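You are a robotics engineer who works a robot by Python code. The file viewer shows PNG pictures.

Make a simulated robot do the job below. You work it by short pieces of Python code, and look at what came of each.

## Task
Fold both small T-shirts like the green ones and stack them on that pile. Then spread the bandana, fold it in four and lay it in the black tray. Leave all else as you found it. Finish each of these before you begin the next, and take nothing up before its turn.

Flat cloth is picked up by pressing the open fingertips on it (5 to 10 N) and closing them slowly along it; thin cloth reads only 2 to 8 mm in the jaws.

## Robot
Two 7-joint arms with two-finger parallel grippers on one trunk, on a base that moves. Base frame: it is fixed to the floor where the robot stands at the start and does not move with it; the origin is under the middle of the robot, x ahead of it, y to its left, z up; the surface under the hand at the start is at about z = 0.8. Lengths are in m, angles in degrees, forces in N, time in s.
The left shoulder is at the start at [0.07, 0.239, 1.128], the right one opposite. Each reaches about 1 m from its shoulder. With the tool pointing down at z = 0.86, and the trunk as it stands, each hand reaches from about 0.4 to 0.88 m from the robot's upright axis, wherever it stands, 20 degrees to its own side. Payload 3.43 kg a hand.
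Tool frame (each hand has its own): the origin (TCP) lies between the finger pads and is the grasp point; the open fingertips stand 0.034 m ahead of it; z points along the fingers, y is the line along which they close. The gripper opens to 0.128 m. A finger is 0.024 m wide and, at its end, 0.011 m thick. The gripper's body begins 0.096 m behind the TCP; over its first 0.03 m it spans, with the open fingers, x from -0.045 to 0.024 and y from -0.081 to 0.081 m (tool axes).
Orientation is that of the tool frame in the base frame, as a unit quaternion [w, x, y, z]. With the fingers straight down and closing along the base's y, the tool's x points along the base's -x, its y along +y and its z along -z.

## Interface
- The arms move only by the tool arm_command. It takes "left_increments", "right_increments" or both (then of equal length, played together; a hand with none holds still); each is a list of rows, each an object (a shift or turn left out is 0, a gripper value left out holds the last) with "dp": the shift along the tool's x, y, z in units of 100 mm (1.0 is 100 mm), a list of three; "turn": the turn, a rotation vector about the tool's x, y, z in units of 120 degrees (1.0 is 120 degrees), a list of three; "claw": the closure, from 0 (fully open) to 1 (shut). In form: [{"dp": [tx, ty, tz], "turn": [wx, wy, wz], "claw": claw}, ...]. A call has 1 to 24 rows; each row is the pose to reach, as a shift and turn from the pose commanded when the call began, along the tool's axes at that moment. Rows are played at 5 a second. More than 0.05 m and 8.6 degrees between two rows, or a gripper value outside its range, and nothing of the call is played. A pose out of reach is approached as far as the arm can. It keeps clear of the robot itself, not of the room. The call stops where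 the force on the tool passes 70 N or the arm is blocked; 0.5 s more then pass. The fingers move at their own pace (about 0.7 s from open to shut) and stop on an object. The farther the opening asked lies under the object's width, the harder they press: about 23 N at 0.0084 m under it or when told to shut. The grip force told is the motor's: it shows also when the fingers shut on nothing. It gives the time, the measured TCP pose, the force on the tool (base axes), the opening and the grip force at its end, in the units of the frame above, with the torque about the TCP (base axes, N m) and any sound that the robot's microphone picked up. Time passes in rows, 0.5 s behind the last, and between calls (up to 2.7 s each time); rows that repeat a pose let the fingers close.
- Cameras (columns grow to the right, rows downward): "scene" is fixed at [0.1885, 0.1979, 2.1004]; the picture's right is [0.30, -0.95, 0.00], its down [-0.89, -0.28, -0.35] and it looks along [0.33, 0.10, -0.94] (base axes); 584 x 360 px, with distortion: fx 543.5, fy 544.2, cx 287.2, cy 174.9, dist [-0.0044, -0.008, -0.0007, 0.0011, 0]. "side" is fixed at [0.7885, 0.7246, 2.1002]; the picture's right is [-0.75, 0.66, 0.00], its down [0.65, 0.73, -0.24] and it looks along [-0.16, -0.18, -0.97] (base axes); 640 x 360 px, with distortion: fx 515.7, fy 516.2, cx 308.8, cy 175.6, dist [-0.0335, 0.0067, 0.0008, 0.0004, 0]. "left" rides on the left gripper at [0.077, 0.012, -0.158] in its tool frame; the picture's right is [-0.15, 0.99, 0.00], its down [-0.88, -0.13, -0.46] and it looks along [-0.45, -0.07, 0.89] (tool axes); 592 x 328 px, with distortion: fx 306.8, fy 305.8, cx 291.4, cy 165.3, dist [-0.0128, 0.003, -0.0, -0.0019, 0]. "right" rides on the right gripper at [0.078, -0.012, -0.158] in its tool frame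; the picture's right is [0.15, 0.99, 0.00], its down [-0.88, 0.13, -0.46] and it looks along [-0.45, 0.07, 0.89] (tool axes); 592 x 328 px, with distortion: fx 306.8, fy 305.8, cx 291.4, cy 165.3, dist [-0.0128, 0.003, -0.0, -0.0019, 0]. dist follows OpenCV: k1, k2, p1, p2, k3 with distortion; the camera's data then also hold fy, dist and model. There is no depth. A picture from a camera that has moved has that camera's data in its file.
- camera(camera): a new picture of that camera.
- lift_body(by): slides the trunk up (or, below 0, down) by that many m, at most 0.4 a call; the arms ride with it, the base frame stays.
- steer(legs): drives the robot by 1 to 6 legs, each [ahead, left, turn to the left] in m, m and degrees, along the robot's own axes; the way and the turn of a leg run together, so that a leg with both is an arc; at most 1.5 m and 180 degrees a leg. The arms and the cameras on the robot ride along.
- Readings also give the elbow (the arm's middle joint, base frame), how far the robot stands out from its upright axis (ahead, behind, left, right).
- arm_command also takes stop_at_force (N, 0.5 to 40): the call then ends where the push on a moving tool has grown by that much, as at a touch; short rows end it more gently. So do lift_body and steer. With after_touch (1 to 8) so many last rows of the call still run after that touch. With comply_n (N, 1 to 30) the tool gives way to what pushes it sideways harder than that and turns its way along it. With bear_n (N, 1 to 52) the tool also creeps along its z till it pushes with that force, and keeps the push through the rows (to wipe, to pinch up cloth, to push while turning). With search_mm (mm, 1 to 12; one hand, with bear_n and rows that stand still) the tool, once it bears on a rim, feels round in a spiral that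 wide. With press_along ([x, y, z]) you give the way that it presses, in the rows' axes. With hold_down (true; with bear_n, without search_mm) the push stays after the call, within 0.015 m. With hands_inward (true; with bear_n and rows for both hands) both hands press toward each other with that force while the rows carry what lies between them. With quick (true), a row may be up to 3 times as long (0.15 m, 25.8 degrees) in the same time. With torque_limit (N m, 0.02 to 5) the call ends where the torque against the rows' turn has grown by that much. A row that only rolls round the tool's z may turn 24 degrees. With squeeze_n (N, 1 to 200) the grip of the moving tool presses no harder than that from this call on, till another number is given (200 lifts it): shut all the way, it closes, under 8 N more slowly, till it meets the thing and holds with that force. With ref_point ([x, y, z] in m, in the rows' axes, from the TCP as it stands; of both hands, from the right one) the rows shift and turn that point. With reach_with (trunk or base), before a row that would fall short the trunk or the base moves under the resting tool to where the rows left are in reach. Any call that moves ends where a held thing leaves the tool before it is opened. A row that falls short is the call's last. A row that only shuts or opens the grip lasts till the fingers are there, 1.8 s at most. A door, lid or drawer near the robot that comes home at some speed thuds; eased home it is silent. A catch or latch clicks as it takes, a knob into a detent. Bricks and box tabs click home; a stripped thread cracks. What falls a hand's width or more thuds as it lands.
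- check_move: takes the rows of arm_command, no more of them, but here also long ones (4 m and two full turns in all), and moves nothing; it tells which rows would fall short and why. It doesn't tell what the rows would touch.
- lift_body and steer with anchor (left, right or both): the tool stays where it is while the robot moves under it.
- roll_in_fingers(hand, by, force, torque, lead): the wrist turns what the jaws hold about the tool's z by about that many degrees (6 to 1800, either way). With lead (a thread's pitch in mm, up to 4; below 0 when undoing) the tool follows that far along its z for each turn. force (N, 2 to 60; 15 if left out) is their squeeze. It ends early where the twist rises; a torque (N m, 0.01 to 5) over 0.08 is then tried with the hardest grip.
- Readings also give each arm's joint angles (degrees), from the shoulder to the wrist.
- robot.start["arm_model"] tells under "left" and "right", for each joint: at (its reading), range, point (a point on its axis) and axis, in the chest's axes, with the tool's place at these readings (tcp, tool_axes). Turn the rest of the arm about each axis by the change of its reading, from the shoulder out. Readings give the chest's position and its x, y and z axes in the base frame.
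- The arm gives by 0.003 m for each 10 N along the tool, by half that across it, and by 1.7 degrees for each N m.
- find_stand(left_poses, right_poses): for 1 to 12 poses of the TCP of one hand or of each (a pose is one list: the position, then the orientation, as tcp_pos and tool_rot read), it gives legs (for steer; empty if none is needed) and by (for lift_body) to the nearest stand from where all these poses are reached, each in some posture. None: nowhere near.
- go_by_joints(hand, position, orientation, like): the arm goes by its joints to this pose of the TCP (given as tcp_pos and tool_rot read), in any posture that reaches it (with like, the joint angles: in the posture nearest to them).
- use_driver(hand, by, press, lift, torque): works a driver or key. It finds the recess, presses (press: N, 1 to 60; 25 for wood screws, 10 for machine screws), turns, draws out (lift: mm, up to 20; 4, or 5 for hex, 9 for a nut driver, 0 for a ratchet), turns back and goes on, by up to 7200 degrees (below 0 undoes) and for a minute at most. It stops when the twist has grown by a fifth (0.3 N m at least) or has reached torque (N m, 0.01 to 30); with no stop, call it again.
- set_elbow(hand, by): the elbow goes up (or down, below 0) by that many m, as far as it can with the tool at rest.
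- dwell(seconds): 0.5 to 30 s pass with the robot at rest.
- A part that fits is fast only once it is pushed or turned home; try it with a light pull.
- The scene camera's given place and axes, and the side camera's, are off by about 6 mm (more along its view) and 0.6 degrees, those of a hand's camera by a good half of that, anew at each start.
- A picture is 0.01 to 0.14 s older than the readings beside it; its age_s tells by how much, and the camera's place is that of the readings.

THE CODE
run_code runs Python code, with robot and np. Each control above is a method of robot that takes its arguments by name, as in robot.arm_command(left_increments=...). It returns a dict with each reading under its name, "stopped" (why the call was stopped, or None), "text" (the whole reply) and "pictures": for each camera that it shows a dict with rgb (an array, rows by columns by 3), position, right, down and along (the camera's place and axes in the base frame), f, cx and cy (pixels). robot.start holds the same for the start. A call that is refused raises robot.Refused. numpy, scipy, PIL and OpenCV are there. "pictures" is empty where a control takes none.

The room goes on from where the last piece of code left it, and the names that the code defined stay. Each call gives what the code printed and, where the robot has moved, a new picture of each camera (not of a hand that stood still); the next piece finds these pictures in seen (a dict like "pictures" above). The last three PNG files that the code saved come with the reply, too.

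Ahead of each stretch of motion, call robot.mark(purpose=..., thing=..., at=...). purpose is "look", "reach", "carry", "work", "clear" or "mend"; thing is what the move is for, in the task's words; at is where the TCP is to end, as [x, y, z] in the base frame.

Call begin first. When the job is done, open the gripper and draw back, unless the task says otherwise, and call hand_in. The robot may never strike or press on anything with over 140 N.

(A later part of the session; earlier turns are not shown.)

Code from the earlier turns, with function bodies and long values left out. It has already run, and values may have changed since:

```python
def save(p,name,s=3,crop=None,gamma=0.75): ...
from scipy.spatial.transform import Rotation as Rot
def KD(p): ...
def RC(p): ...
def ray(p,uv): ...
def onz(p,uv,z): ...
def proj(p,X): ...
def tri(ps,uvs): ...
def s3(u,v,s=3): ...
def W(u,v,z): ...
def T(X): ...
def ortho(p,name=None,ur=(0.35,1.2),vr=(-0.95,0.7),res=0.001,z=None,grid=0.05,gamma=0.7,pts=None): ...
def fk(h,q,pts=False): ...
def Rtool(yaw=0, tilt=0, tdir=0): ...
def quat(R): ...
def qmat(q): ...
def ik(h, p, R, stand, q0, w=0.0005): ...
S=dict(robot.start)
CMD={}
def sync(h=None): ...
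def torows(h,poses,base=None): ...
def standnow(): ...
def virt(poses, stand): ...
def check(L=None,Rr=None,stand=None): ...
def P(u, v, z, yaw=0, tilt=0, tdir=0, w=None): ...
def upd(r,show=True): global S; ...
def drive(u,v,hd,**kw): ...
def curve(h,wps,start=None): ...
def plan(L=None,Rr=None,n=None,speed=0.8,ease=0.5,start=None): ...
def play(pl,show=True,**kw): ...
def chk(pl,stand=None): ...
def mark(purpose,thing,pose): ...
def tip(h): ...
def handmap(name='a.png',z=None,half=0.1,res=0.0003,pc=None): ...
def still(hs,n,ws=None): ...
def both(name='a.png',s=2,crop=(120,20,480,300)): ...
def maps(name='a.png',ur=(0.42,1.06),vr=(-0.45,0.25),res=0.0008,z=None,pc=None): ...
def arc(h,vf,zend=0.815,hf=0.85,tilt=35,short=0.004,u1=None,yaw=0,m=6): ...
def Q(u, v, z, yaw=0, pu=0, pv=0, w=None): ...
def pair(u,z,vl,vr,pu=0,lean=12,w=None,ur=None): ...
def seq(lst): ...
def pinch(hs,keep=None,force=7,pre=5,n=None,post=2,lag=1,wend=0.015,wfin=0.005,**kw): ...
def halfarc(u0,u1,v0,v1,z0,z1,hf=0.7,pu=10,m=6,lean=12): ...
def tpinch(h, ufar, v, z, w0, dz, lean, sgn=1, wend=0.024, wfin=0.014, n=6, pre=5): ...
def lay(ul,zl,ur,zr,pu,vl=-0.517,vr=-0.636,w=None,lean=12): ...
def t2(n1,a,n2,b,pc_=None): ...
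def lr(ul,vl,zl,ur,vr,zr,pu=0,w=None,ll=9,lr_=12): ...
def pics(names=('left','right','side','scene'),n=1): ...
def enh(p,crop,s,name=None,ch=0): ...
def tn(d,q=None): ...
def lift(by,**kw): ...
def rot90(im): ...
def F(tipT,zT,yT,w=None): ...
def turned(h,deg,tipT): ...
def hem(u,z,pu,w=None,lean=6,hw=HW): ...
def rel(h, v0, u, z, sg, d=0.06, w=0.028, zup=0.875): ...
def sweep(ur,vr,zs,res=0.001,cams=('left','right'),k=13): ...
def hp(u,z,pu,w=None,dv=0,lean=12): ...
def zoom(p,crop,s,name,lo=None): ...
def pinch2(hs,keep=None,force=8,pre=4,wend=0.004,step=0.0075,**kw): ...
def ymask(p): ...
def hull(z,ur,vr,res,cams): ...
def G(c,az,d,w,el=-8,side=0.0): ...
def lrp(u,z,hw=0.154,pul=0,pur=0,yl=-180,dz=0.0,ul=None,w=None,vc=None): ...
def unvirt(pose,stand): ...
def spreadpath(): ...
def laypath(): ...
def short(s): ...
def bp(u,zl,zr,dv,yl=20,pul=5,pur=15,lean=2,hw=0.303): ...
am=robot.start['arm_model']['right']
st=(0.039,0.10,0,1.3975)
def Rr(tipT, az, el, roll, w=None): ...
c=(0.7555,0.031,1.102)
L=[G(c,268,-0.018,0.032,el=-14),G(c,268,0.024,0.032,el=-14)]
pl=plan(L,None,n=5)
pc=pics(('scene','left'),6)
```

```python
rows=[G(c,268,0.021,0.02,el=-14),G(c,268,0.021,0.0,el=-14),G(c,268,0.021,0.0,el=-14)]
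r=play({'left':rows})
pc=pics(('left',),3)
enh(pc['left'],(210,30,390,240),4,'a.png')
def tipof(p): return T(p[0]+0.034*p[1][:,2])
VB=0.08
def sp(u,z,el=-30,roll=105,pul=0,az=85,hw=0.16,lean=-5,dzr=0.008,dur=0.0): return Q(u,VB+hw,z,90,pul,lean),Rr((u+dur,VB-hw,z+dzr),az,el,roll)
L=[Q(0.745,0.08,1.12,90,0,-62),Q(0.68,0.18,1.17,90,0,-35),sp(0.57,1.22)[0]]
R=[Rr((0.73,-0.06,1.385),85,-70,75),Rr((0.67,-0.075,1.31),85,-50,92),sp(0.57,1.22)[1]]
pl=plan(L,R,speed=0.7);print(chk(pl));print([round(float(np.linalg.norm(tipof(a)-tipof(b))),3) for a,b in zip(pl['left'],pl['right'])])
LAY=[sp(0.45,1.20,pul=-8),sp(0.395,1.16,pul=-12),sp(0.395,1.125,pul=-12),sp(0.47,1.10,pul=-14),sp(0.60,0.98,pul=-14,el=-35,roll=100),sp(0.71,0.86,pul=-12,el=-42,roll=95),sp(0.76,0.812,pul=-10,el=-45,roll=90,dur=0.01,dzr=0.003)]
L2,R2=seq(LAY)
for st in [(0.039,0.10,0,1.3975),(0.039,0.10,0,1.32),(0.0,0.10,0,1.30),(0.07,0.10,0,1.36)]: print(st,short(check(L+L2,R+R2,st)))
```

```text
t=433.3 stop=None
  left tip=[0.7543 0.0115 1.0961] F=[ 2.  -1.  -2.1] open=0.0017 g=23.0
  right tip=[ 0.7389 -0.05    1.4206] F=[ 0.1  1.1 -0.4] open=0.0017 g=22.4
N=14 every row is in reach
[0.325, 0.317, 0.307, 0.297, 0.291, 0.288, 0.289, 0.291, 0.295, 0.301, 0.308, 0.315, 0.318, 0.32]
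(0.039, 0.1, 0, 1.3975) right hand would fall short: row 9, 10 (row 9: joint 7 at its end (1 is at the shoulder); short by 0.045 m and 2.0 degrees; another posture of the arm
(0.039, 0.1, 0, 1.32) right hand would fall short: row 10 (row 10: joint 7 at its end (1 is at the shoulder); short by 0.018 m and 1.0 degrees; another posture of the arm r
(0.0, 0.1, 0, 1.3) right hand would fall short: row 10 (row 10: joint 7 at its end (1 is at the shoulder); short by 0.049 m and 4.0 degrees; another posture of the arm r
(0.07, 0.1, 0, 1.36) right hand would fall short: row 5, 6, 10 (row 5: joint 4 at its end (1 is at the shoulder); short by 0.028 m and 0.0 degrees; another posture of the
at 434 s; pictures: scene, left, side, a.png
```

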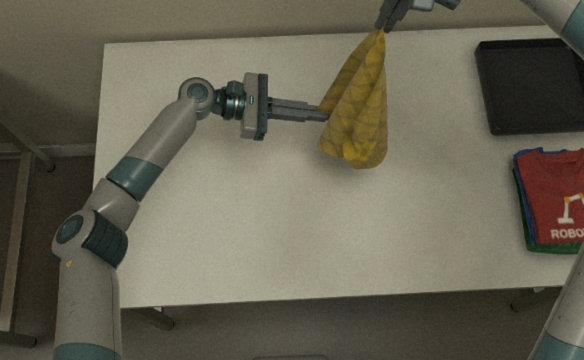

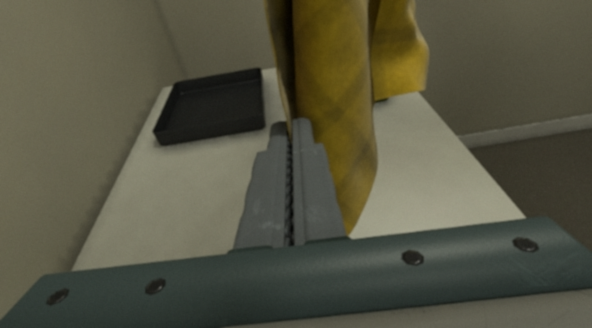

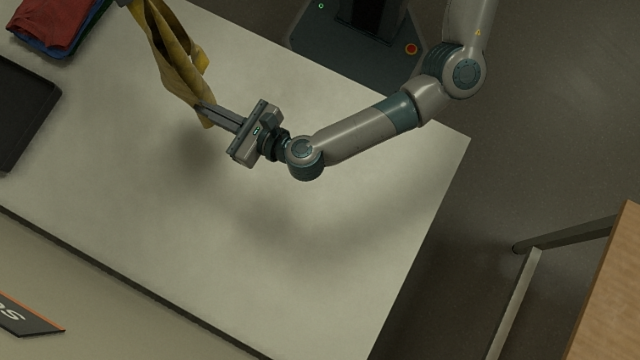

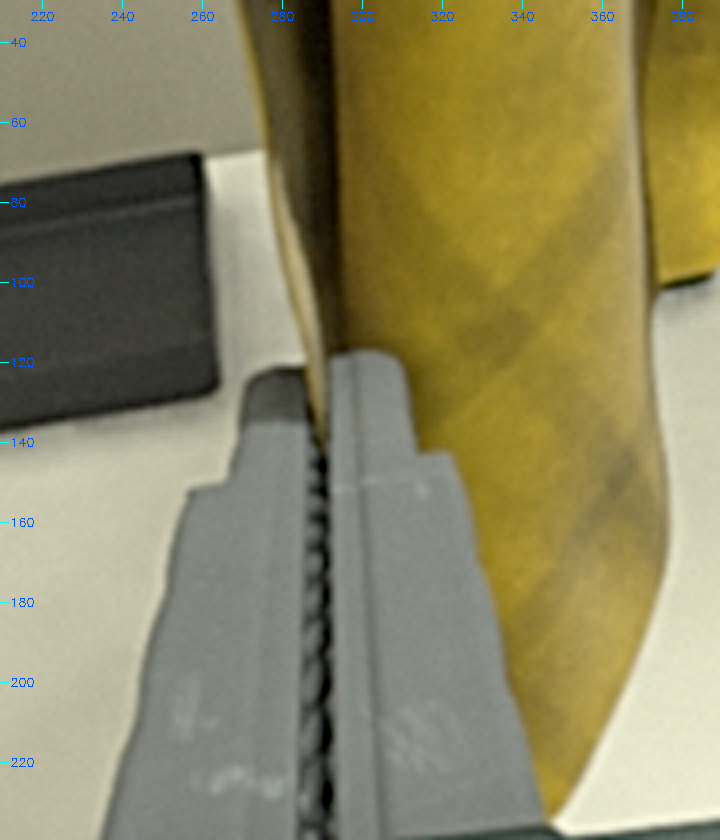

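```python
for az,roll,el in [(85,65,-45),(75,70,-45),(70,80,-45),(65,90,-45),(75,55,-50)]:
    LAY=[sp(0.45,1.20,pul=-8),sp(0.395,1.16,pul=-12),sp(0.395,1.125,pul=-12),sp(0.47,1.10,pul=-14,roll=100),sp(0.60,0.98,pul=-12,el=-35,roll=(100+roll)/2,az=(85+az)/2),sp(0.71,0.86,pul=-8,el=el+3,roll=roll,az=az),sp(0.76,0.812,pul=-4,el=el,roll=roll,az=az,dur=0.01,dzr=0.003)]
    L2,R2=seq(LAY)
    for st in [(0.039,0.10,0,1.3975),(0.039,0.10,0,1.33)]: print(az,roll,st,short(check(L+L2,R+R2,st)))
```

```text
85 65 (0.039, 0.1, 0, 1.3975) ok
85 65 (0.039, 0.1, 0, 1.33) ok
75 70 (0.039, 0.1, 0, 1.3975) ok
75 70 (0.039, 0.1, 0, 1.33) ok
70 80 (0.039, 0.1, 0, 1.3975) ok
70 80 (0.039, 0.1, 0, 1.33) ok
65 90 (0.039, 0.1, 0, 1.3975) ok
65 90 (0.039, 0.1, 0, 1.33) ok
75 55 (0.039, 0.1, 0, 1.3975) ok
75 55 (0.039, 0.1, 0, 1.33) ok
at 434 s; pictures: scene, side
```

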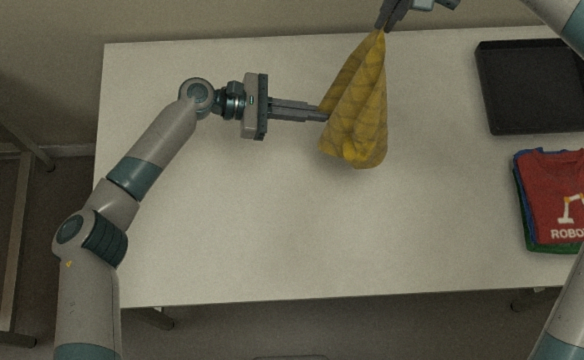

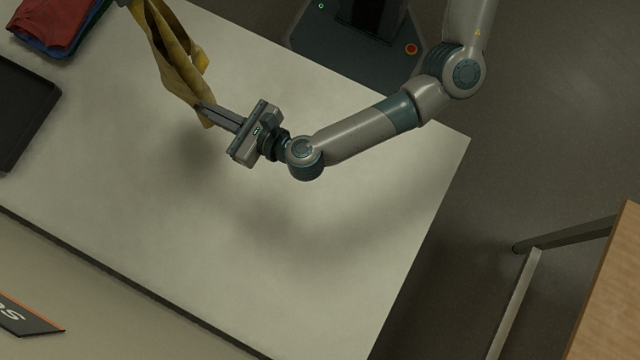

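```python
L=[Q(0.745,0.08,1.125,90,0,-62),Q(0.68,0.18,1.18,90,0,-35),sp(0.56,1.225)[0],sp(0.43,1.205,pul=-10)[0]]
R=[Rr((0.73,-0.06,1.385),85,-70,75),Rr((0.67,-0.075,1.315),85,-50,92),sp(0.56,1.225)[1],sp(0.43,1.205,pul=-10)[1]]
pl=plan(L,R,speed=0.65);print(chk(pl));print([round(float(np.linalg.norm(tipof(a)-tipof(b))),3) for a,b in zip(pl['left'],pl['right'])])
mark('work','bandana: spread',R[-1])
if 'every row' in chk(pl): r=play(pl)
pc=pics(('scene','side','left','right'),4)
enh(pc['scene'],(170,170,430,340),5,'b.png')
enh(pc['side'],(130,0,400,150),5,'a.png')
```

```text
N=19 every row is in reach
[0.325, 0.316, 0.305, 0.295, 0.288, 0.285, 0.285, 0.287, 0.29, 0.294, 0.301, 0.309, 0.317, 0.32, 0.32, 0.32, 0.32, 0.32, 0.32]
t=438.6 stop=None
  left tip=[0.43   0.2412 1.2041] F=[ 1.9 -0.2 -0.7] open=0.0017 g=23.5
  right tip=[ 0.4304 -0.083   1.2126] F=[-0.4  0.6 -0.6] open=0.0017 g=23.2
at 441 s; pictures: scene, right, left, side, b.png, a.png
```

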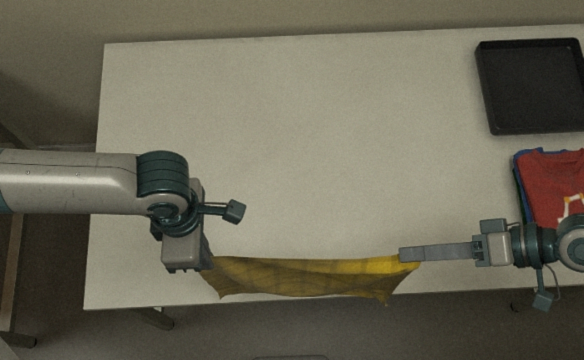

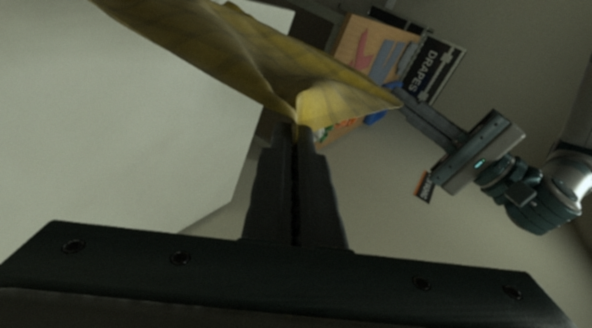

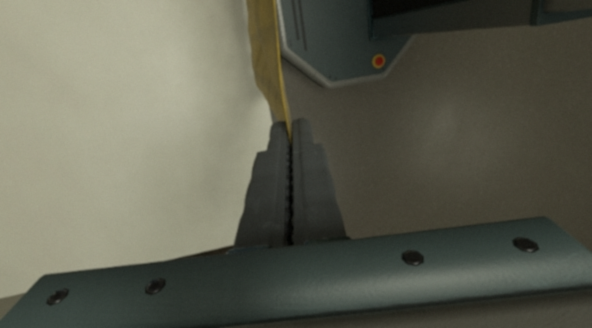

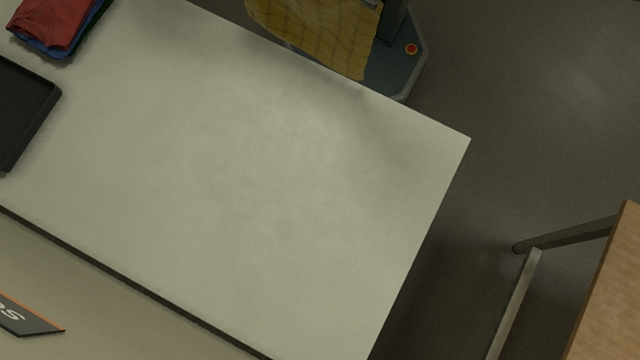

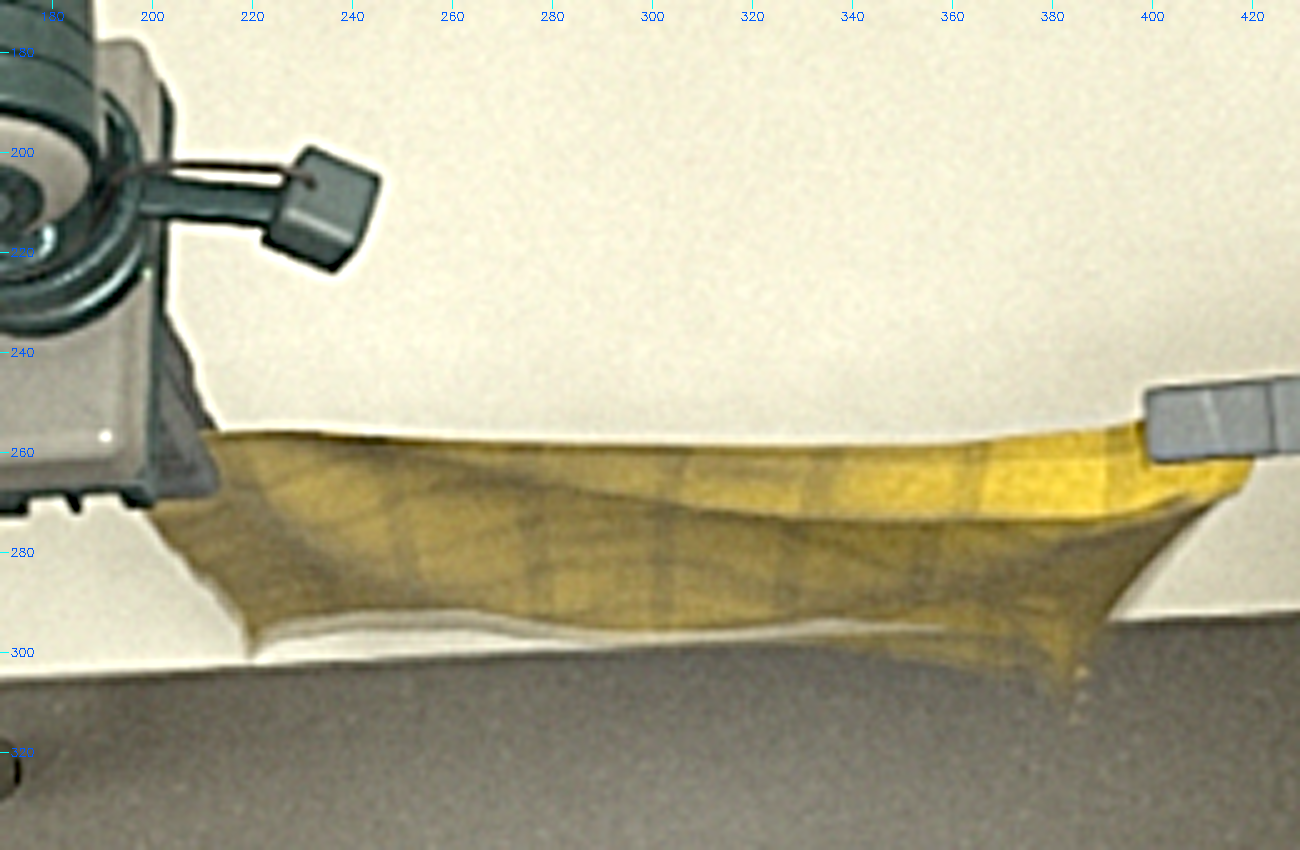

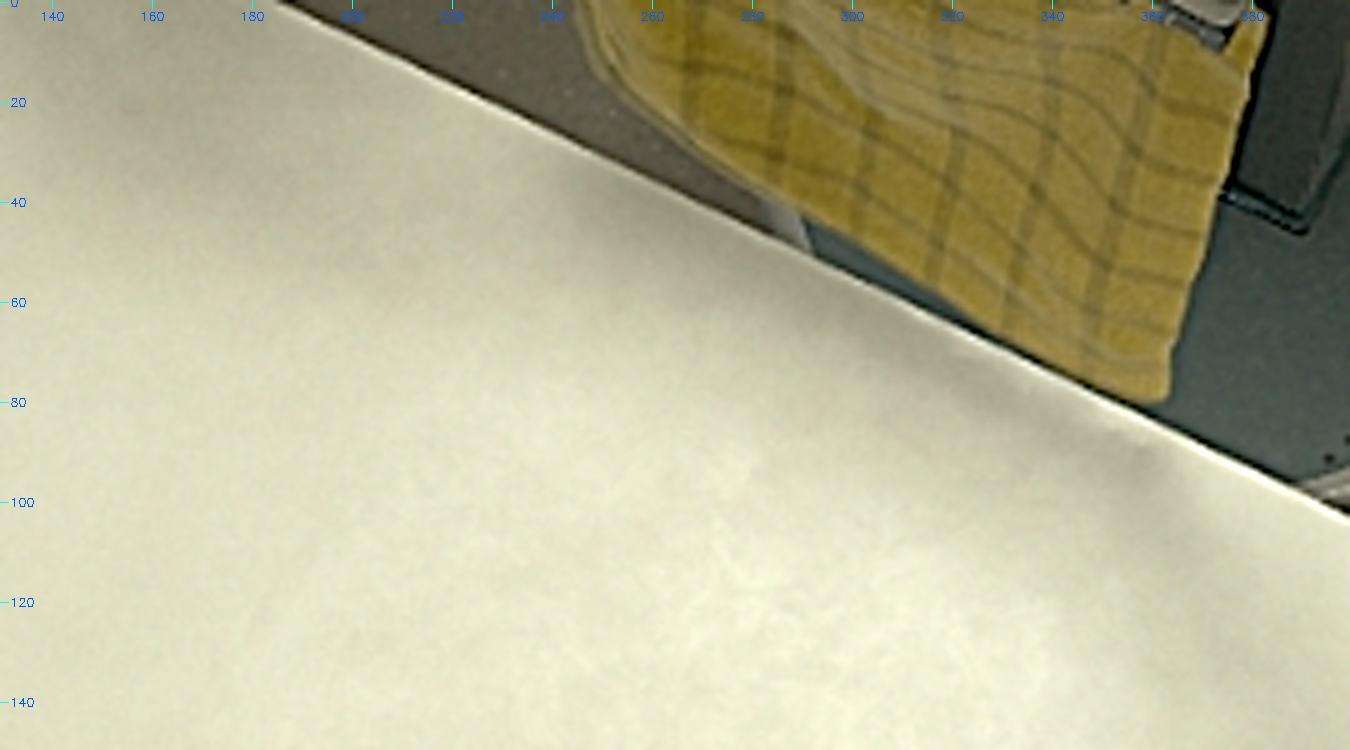

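```python
print('L bottom',tn({'scene':(220,301),'side':(363,79)}))
LAY=[sp(0.397,1.175,pul=-12),sp(0.393,1.115,pul=-12),sp(0.45,1.095,pul=-14,roll=100),sp(0.57,0.98,pul=-12,el=-35,roll=88,az=80),sp(0.68,0.875,pul=-10,el=-42,roll=76,az=74),sp(0.73,0.832,pul=-8,el=-45,roll=76,az=73,dur=0.008,dzr=0.003)]
L2,R2=seq(LAY)
pl=plan(L2,R2,speed=0.55);print(chk(pl))
mark('work','bandana: spread on the table',R2[-1])
if 'every row' in chk(pl): r=play(pl)
maps('m.png',(0.34,0.88),(-0.2,0.34),0.0006,0.803)
```

```text
L bottom (array([0.4168, 0.2638, 0.84  ]), [[0.6, -0.2], [0.5, 0.1]])
N=23 every row is in reach
t=446.8 stop=None
  left tip=[0.7315 0.2414 0.8312] F=[ 1.  -0.2 -0.6] open=0.0017 g=23.3
  right tip=[ 0.7392 -0.0845  0.8347] F=[-0.8  1.2  0.3] open=0.0017 g=22.6
at 448 s; pictures: scene, right, left, side, m.png
```

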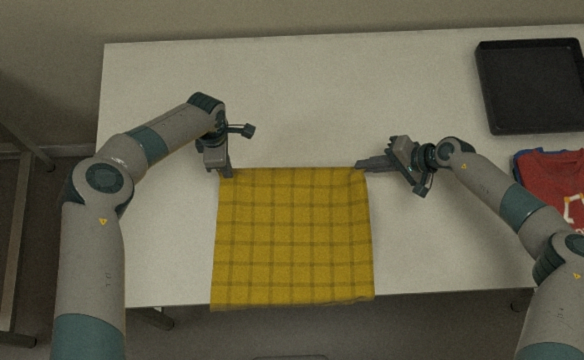

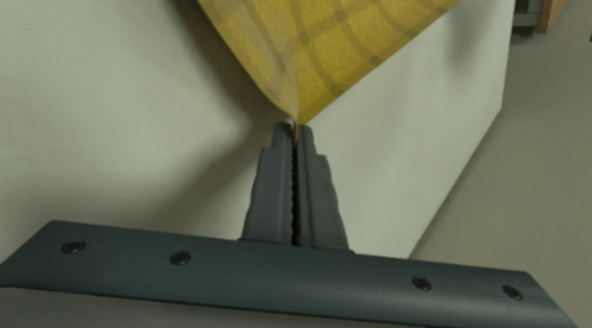

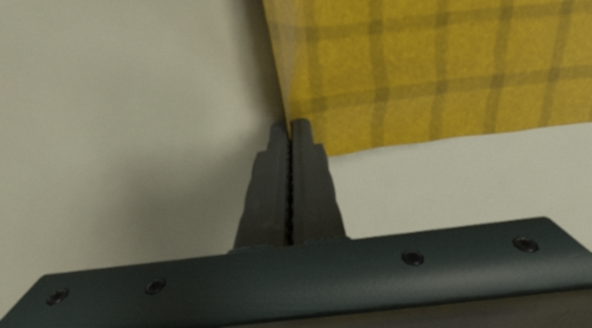

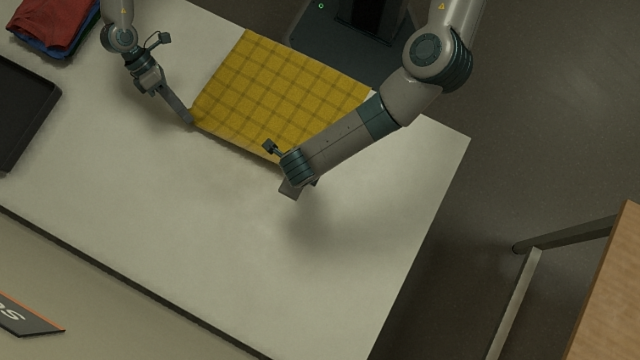

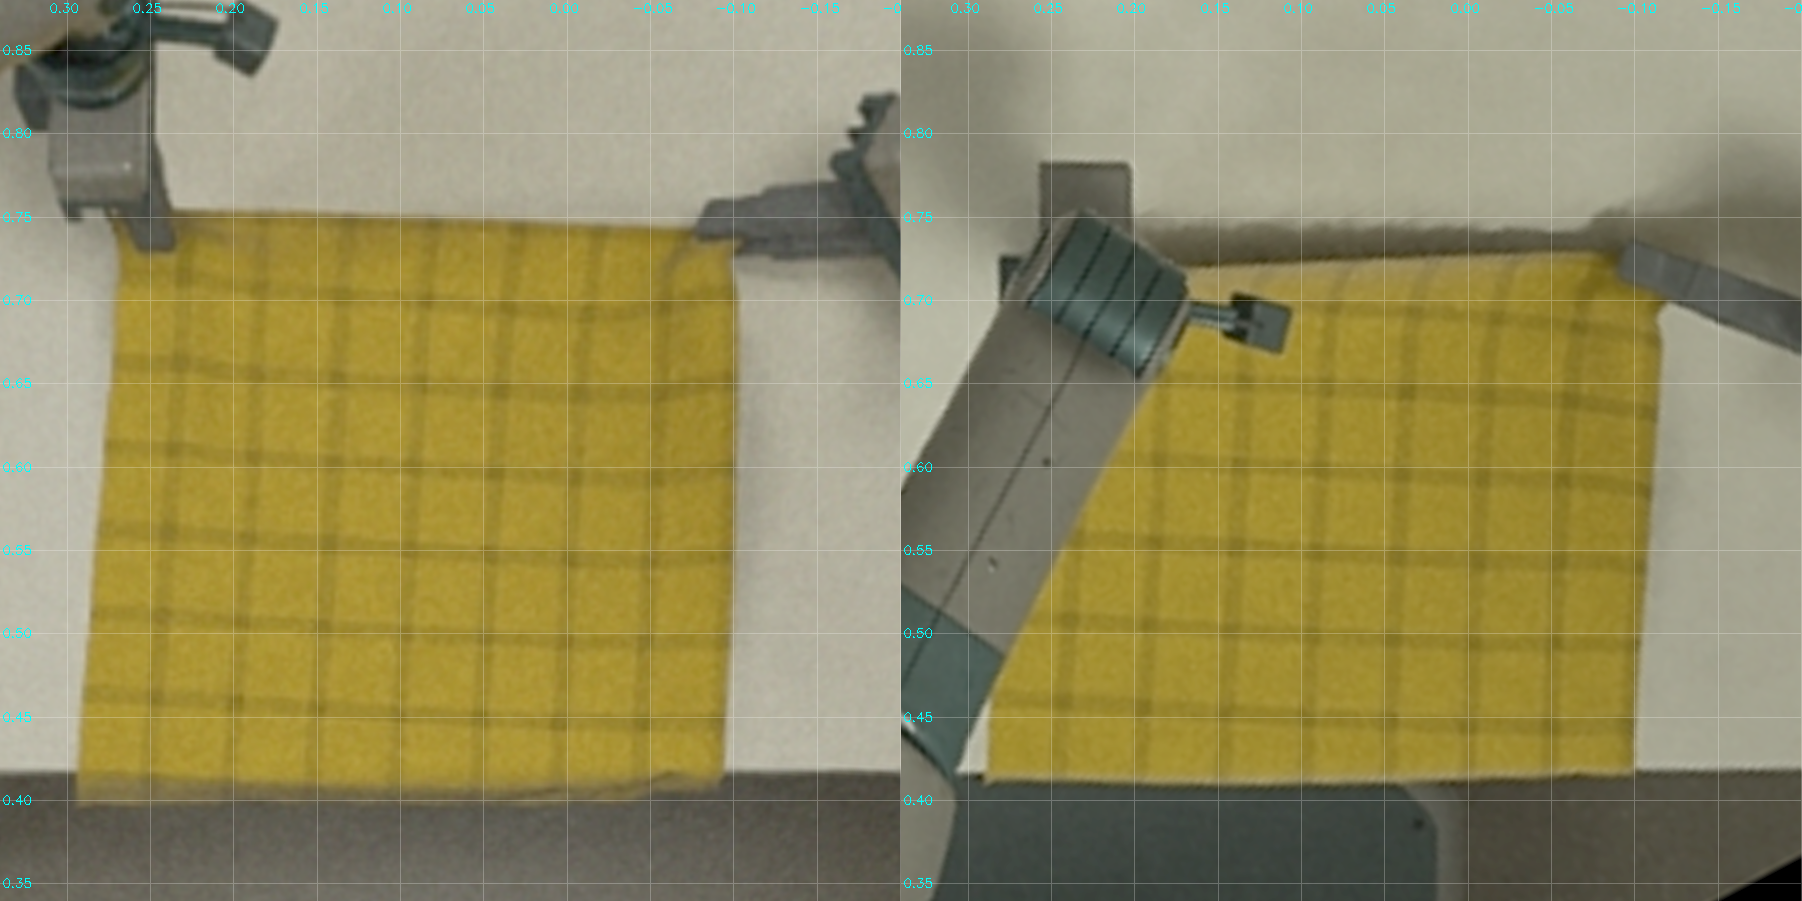

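```python
vl,vr=0.2415,-0.084
L=[Q(0.748,vl,0.818,90,-12,-5),Q(0.763,vl+0.001,0.810,90,-15,-5)]
R=[Rr((0.763,vr,0.822),73,-45,76),Rr((0.783,vr,0.815),73,-45,76)]
L3=[Q(0.768,vl+0.001,0.812,90,-12,-5,0.026),Q(0.785,vl+0.002,0.82,90,-6,-5,0.03),Q(0.785,vl+0.01,0.86,90,0,-5,0.03)]
R3=[Rr((0.783,vr-0.004,0.821),73,-45,76,0.018),Rr((0.777,vr-0.035,0.83),73,-45,76,0.024),Rr((0.76,vr-0.05,0.87),73,-48,70,0.03)]
print(short(check(L+L3,R+R3,None)))
pl=plan(L,R,speed=0.35);print(chk(pl))
mark('work','bandana: spread on the table',R[-1])
if 'every row' in chk(pl): r=play(pl)
maps('m.png',(0.34,0.88),(-0.2,0.34),0.0006,0.803)
```

```text
left hand would fall short: row 2, 3 (row 2: the arm is stretched; short by 0.017 m and 3.0 degrees; another posture of the arm reaches the last pose;
N=4 left hand would fall short: row 3, 4 (row 3: the arm is stretched; short by 0.01 m and 2.0 degrees; the last pose is in reach with the trunk moved by -0.1 m; with reach_with the robot looks for a place from which the rows are in reach)
at 448 s; pictures: scene, side, m.png
```

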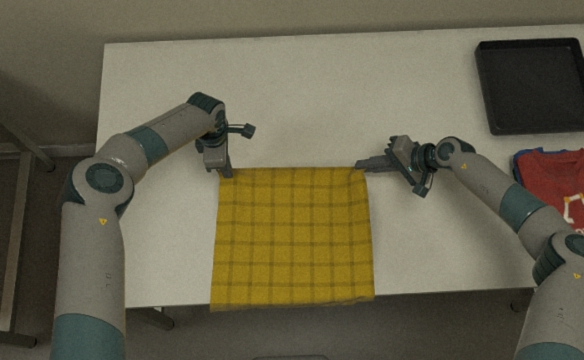

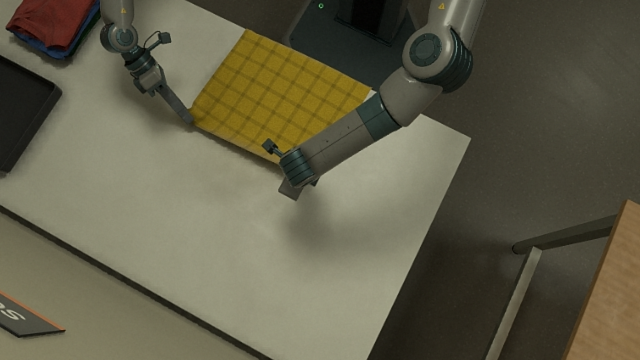

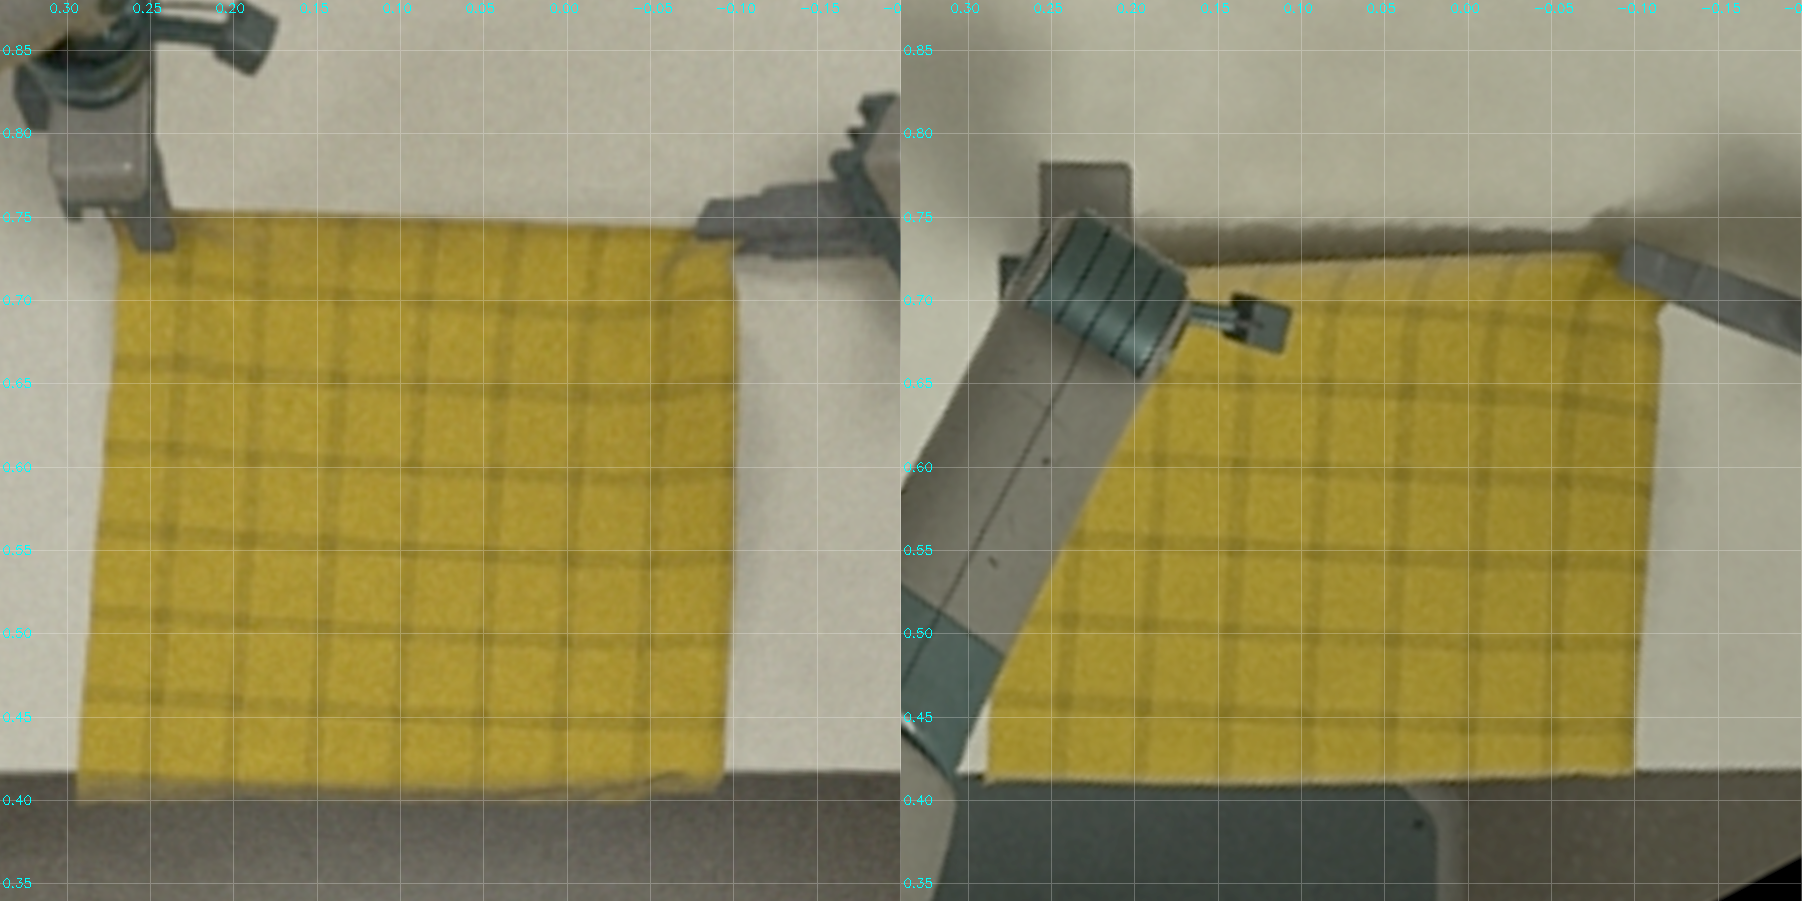

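```python
for ch in (1.3975,1.35,1.30):
  st=(0.039,0.10,0,ch)
  for pu0 in (45,55):
    L=[Q(0.748,vl,0.818,90,-6,-5),Q(0.761,vl+0.001,0.810,90,-3,-5)]
    L3=[Q(0.766,vl+0.001,0.812,90,0,-5,0.026),Q(0.785,vl+0.002,0.82,90,5,-5,0.03),Q(0.785,vl+0.01,0.86,90,5,-5,0.03)]
    LF=[Q(0.6,0.275,0.90,90,20,-15),Q(0.40,0.275,0.83,90,pu0,-20),Q(0.41,0.275,0.79,90,pu0,-20),Q(0.58,0.27,0.95,90,20,-15),Q(0.765,0.265,0.815,90,0,-8)]
    RF=[Q(0.6,-0.09,0.90,-50,20,25),Q(0.40,-0.09,0.83,-90,pu0,20),Q(0.41,-0.09,0.79,-90,pu0,20),Q(0.58,-0.09,0.95,-90,20,15),Q(0.765,-0.095,0.815,-90,0,8)]
    print(ch,pu0,short(check(L+L3+LF,R+R3+RF,st)))
```

```text
1.3975 45 ok
1.3975 55 ok
1.35 45 ok
1.35 55 ok
1.3 45 ok
1.3 55 ok
at 448 s; pictures: scene, side
```

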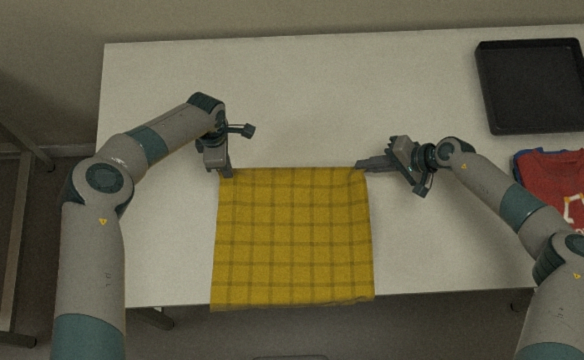

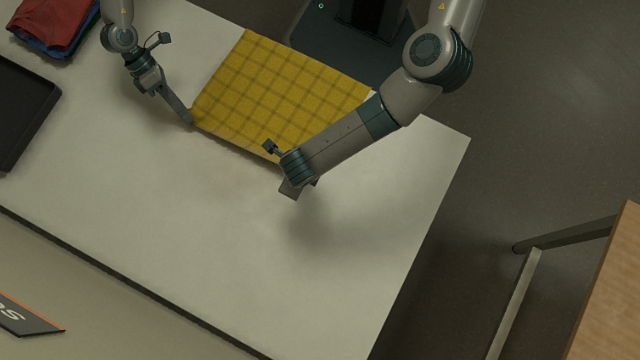

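```python
L=[Q(0.748,vl,0.818,90,-6,-5),Q(0.761,vl+0.001,0.810,90,-3,-5)]
pl=plan(L,R,speed=0.35);print(chk(pl))
mark('work','bandana: spread on the table',R[-1])
if 'every row' in chk(pl): r=play(pl)
maps('m.png',(0.34,0.88),(-0.2,0.34),0.0006,0.803)
```

```text
N=4 every row is in reach
t=449.6 stop=None
  left tip=[0.7633 0.2435 0.8086] F=[ 0.8 -1.8 -0.8] open=0.0017 g=23.2
  right tip=[ 0.7847 -0.0883  0.8146] F=[-0.6  2.4  0.5] open=0.0017 g=23.3
at 450 s; pictures: scene, right, left, side, m.png
```

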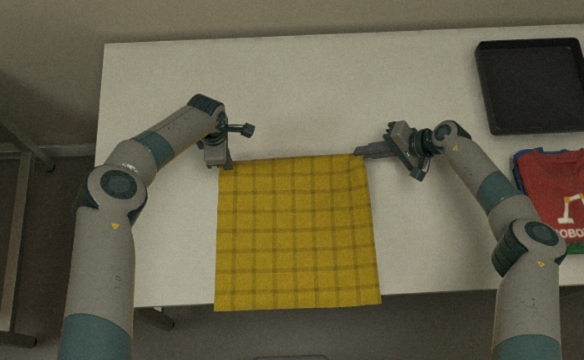

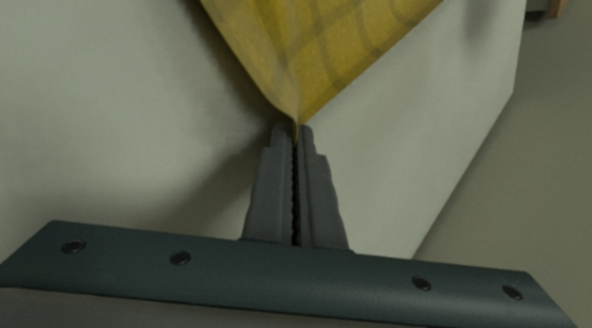

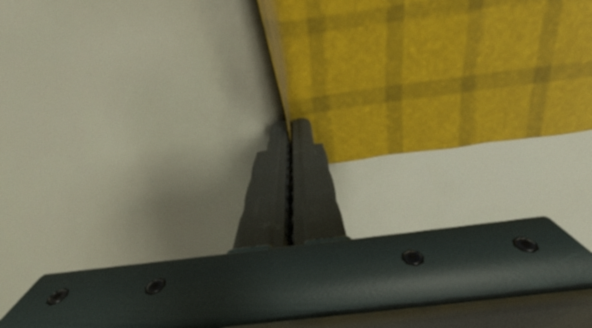

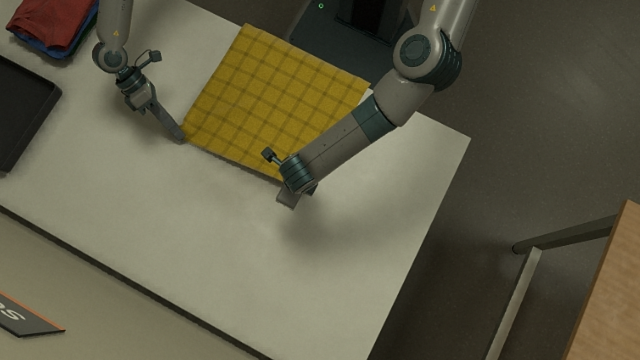

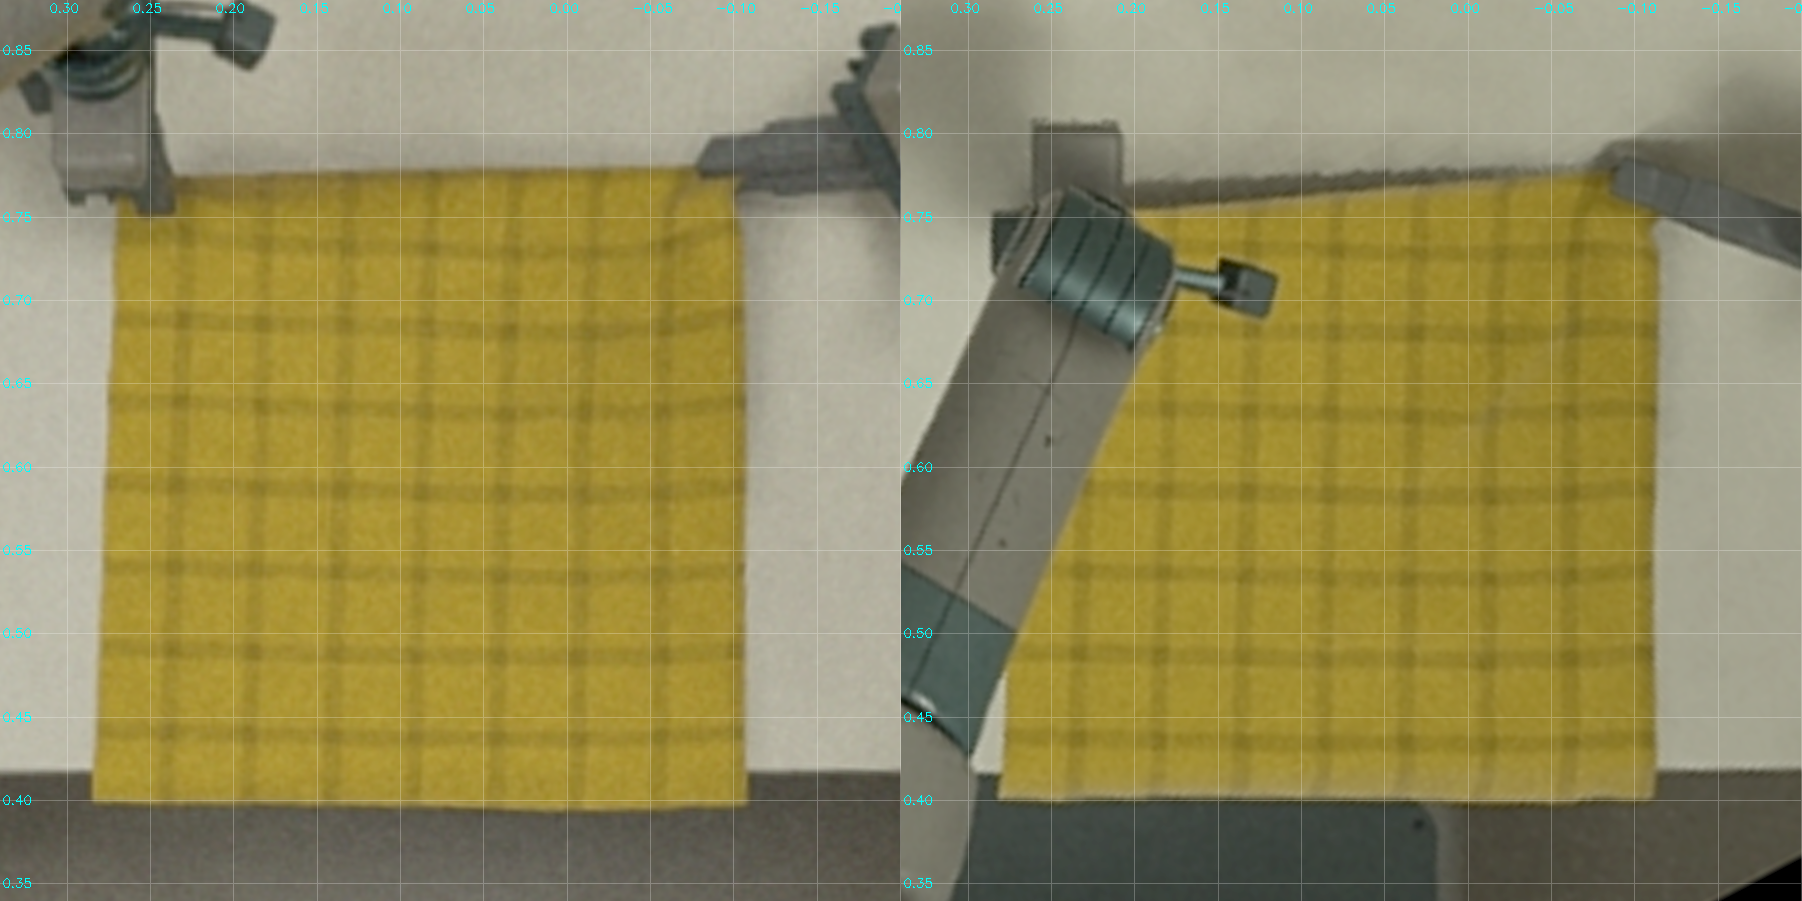

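```python
sync()
L3=[Q(0.768,0.2435,0.811,90,0,-5,0.026),Q(0.787,0.2445,0.82,90,5,-5,0.03),Q(0.78,0.255,0.865,90,8,-8,0.03),Q(0.58,0.275,0.91,90,28,-13,0.034),Q(0.40,0.272,0.865,90,50,-15,0.036),Q(0.375,0.272,0.82,90,52,-15,0.036)]
R3=[Rr((0.784,-0.092,0.821),73,-45,76,0.018),Rr((0.777,-0.122,0.831),73,-45,76,0.024),Rr((0.75,-0.135,0.875),70,-52,62,0.03),Q(0.57,-0.11,0.91,-70,28,22,0.034),Q(0.40,-0.096,0.865,-90,50,15,0.036),Q(0.375,-0.096,0.82,-90,52,15,0.036)]
LF=[Q(0.41,0.272,0.785,90,52,-15),Q(0.58,0.268,0.95,90,20,-15),Q(0.772,0.262,0.815,90,2,-15)]
RF=[Q(0.41,-0.096,0.785,-90,52,15),Q(0.58,-0.098,0.95,-90,20,15),Q(0.772,-0.10,0.815,-90,2,15)]
print(short(check(L3+LF,R3+RF,None)))
pl=plan(L3,R3,speed=0.75);print(chk(pl))
```

```text
ok
N=19 every row is in reach
at 450 s; pictures: scene, side
```

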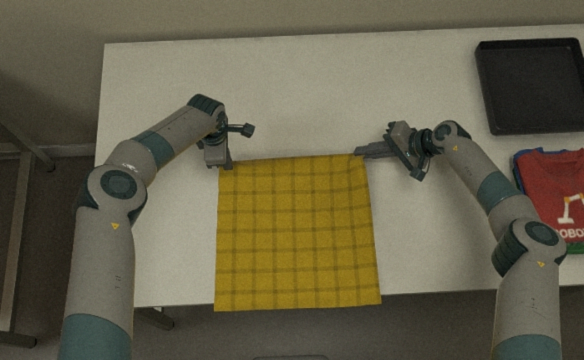

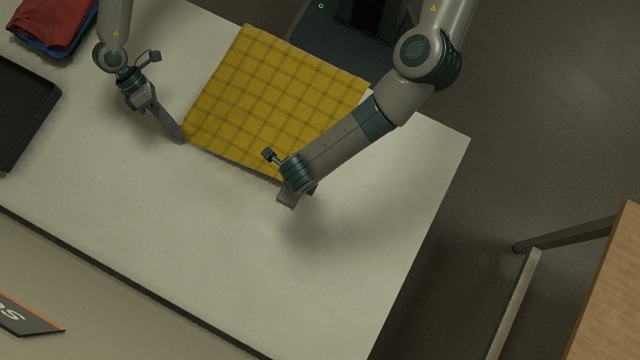

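```python
mark('clear','bandana: let go, spread',R3[2])
pl0=plan(L3[:3],R3[:3],speed=0.6)
pl0={'left':[Q(0.764,0.2435,0.810,90,-2,-5,0.014),L3[0]]+plan(L3[1:3],R3[1:3],speed=0.6,start={'left':L3[0],'right':R3[0]})['left'],
     'right':[Rr((0.7845,-0.089,0.819),73,-45,76,0.014),R3[0]]+plan(L3[1:3],R3[1:3],speed=0.6,start={'left':L3[0],'right':R3[0]})['right']}
print(chk(pl0))
r=play(pl0)
maps('m.png',(0.34,0.88),(-0.2,0.34),0.0006,0.803)
```

```text
N=8 every row is in reach
t=451.9 stop=None
  left tip=[0.7799 0.2552 0.8657] F=[ 1.5 -0.6 -0.8] open=0.0297 g=0.2
  right tip=[ 0.7493 -0.1349  0.875 ] F=[ 0.3  1.3 -0.6] open=0.0308 g=0.1
at 452 s; pictures: scene, right, left, side, m.png
```

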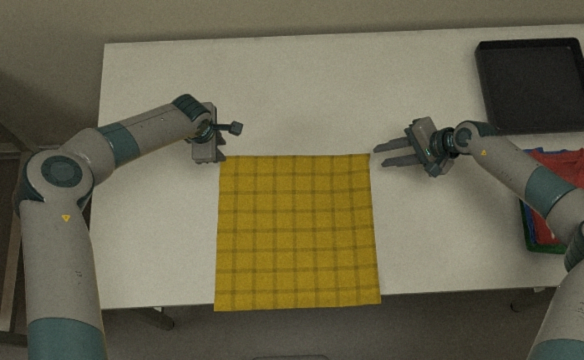

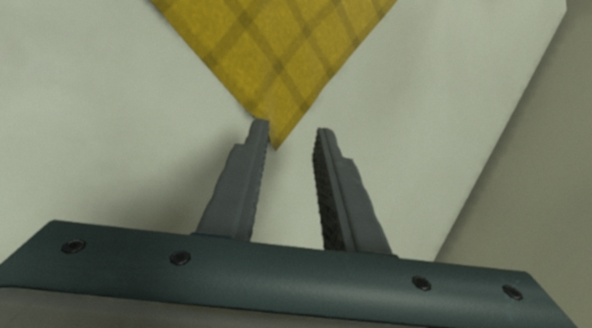

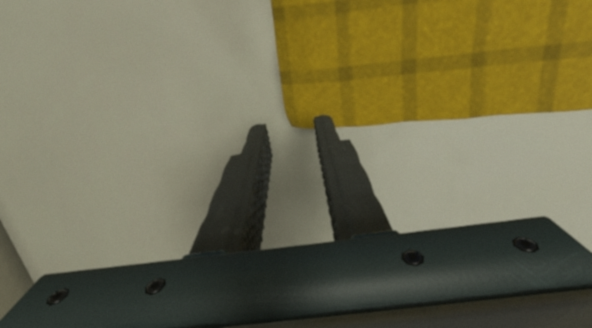

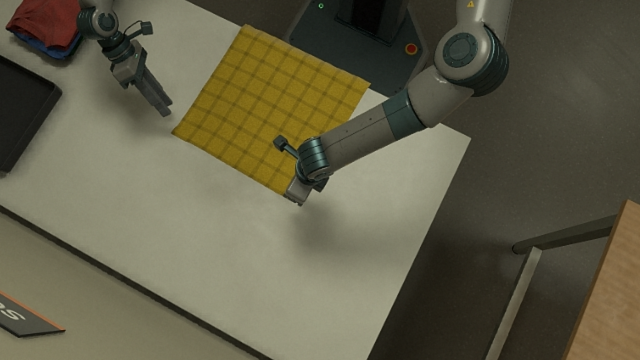

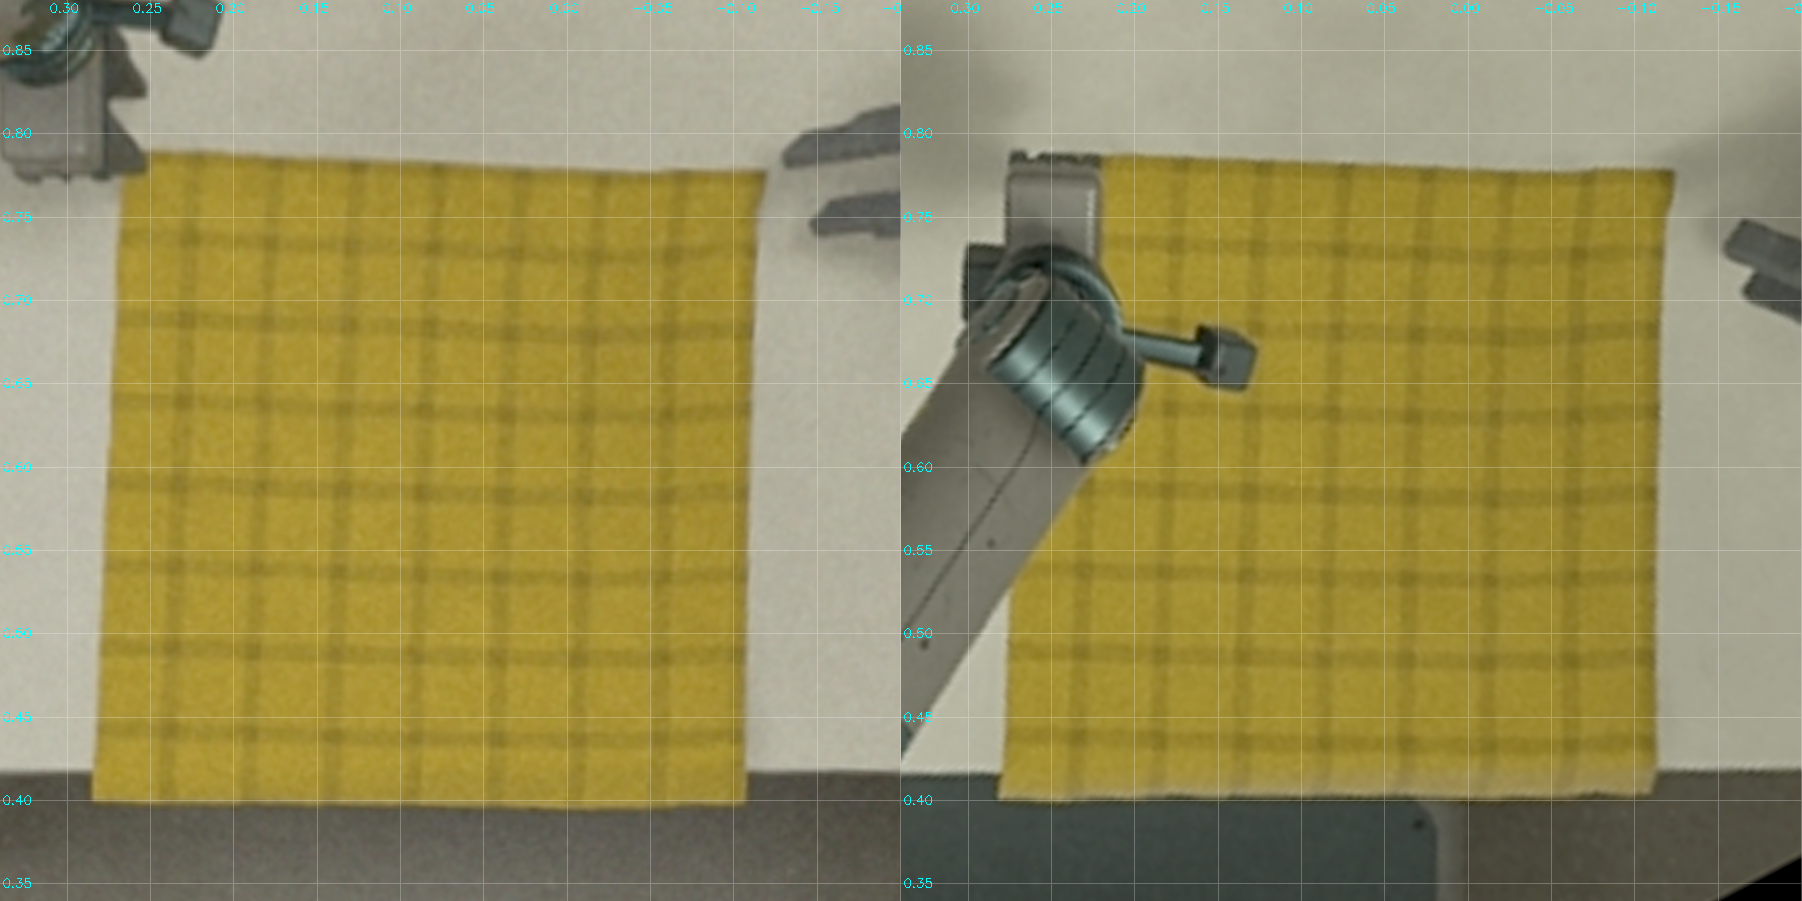

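```python
print(standnow(), tip('left'), tip('right'))
pc=pics(['scene','side'],2)
```

```text
(np.float64(0.03919576217649534), np.float64(0.09990691781555278), np.float64(-0.10000000000000142), 1.3982) [0.7799 0.2552 0.8657] [ 0.7493 -0.1349  0.875 ]
at 452 s; pictures: none, as the robot has not moved
```

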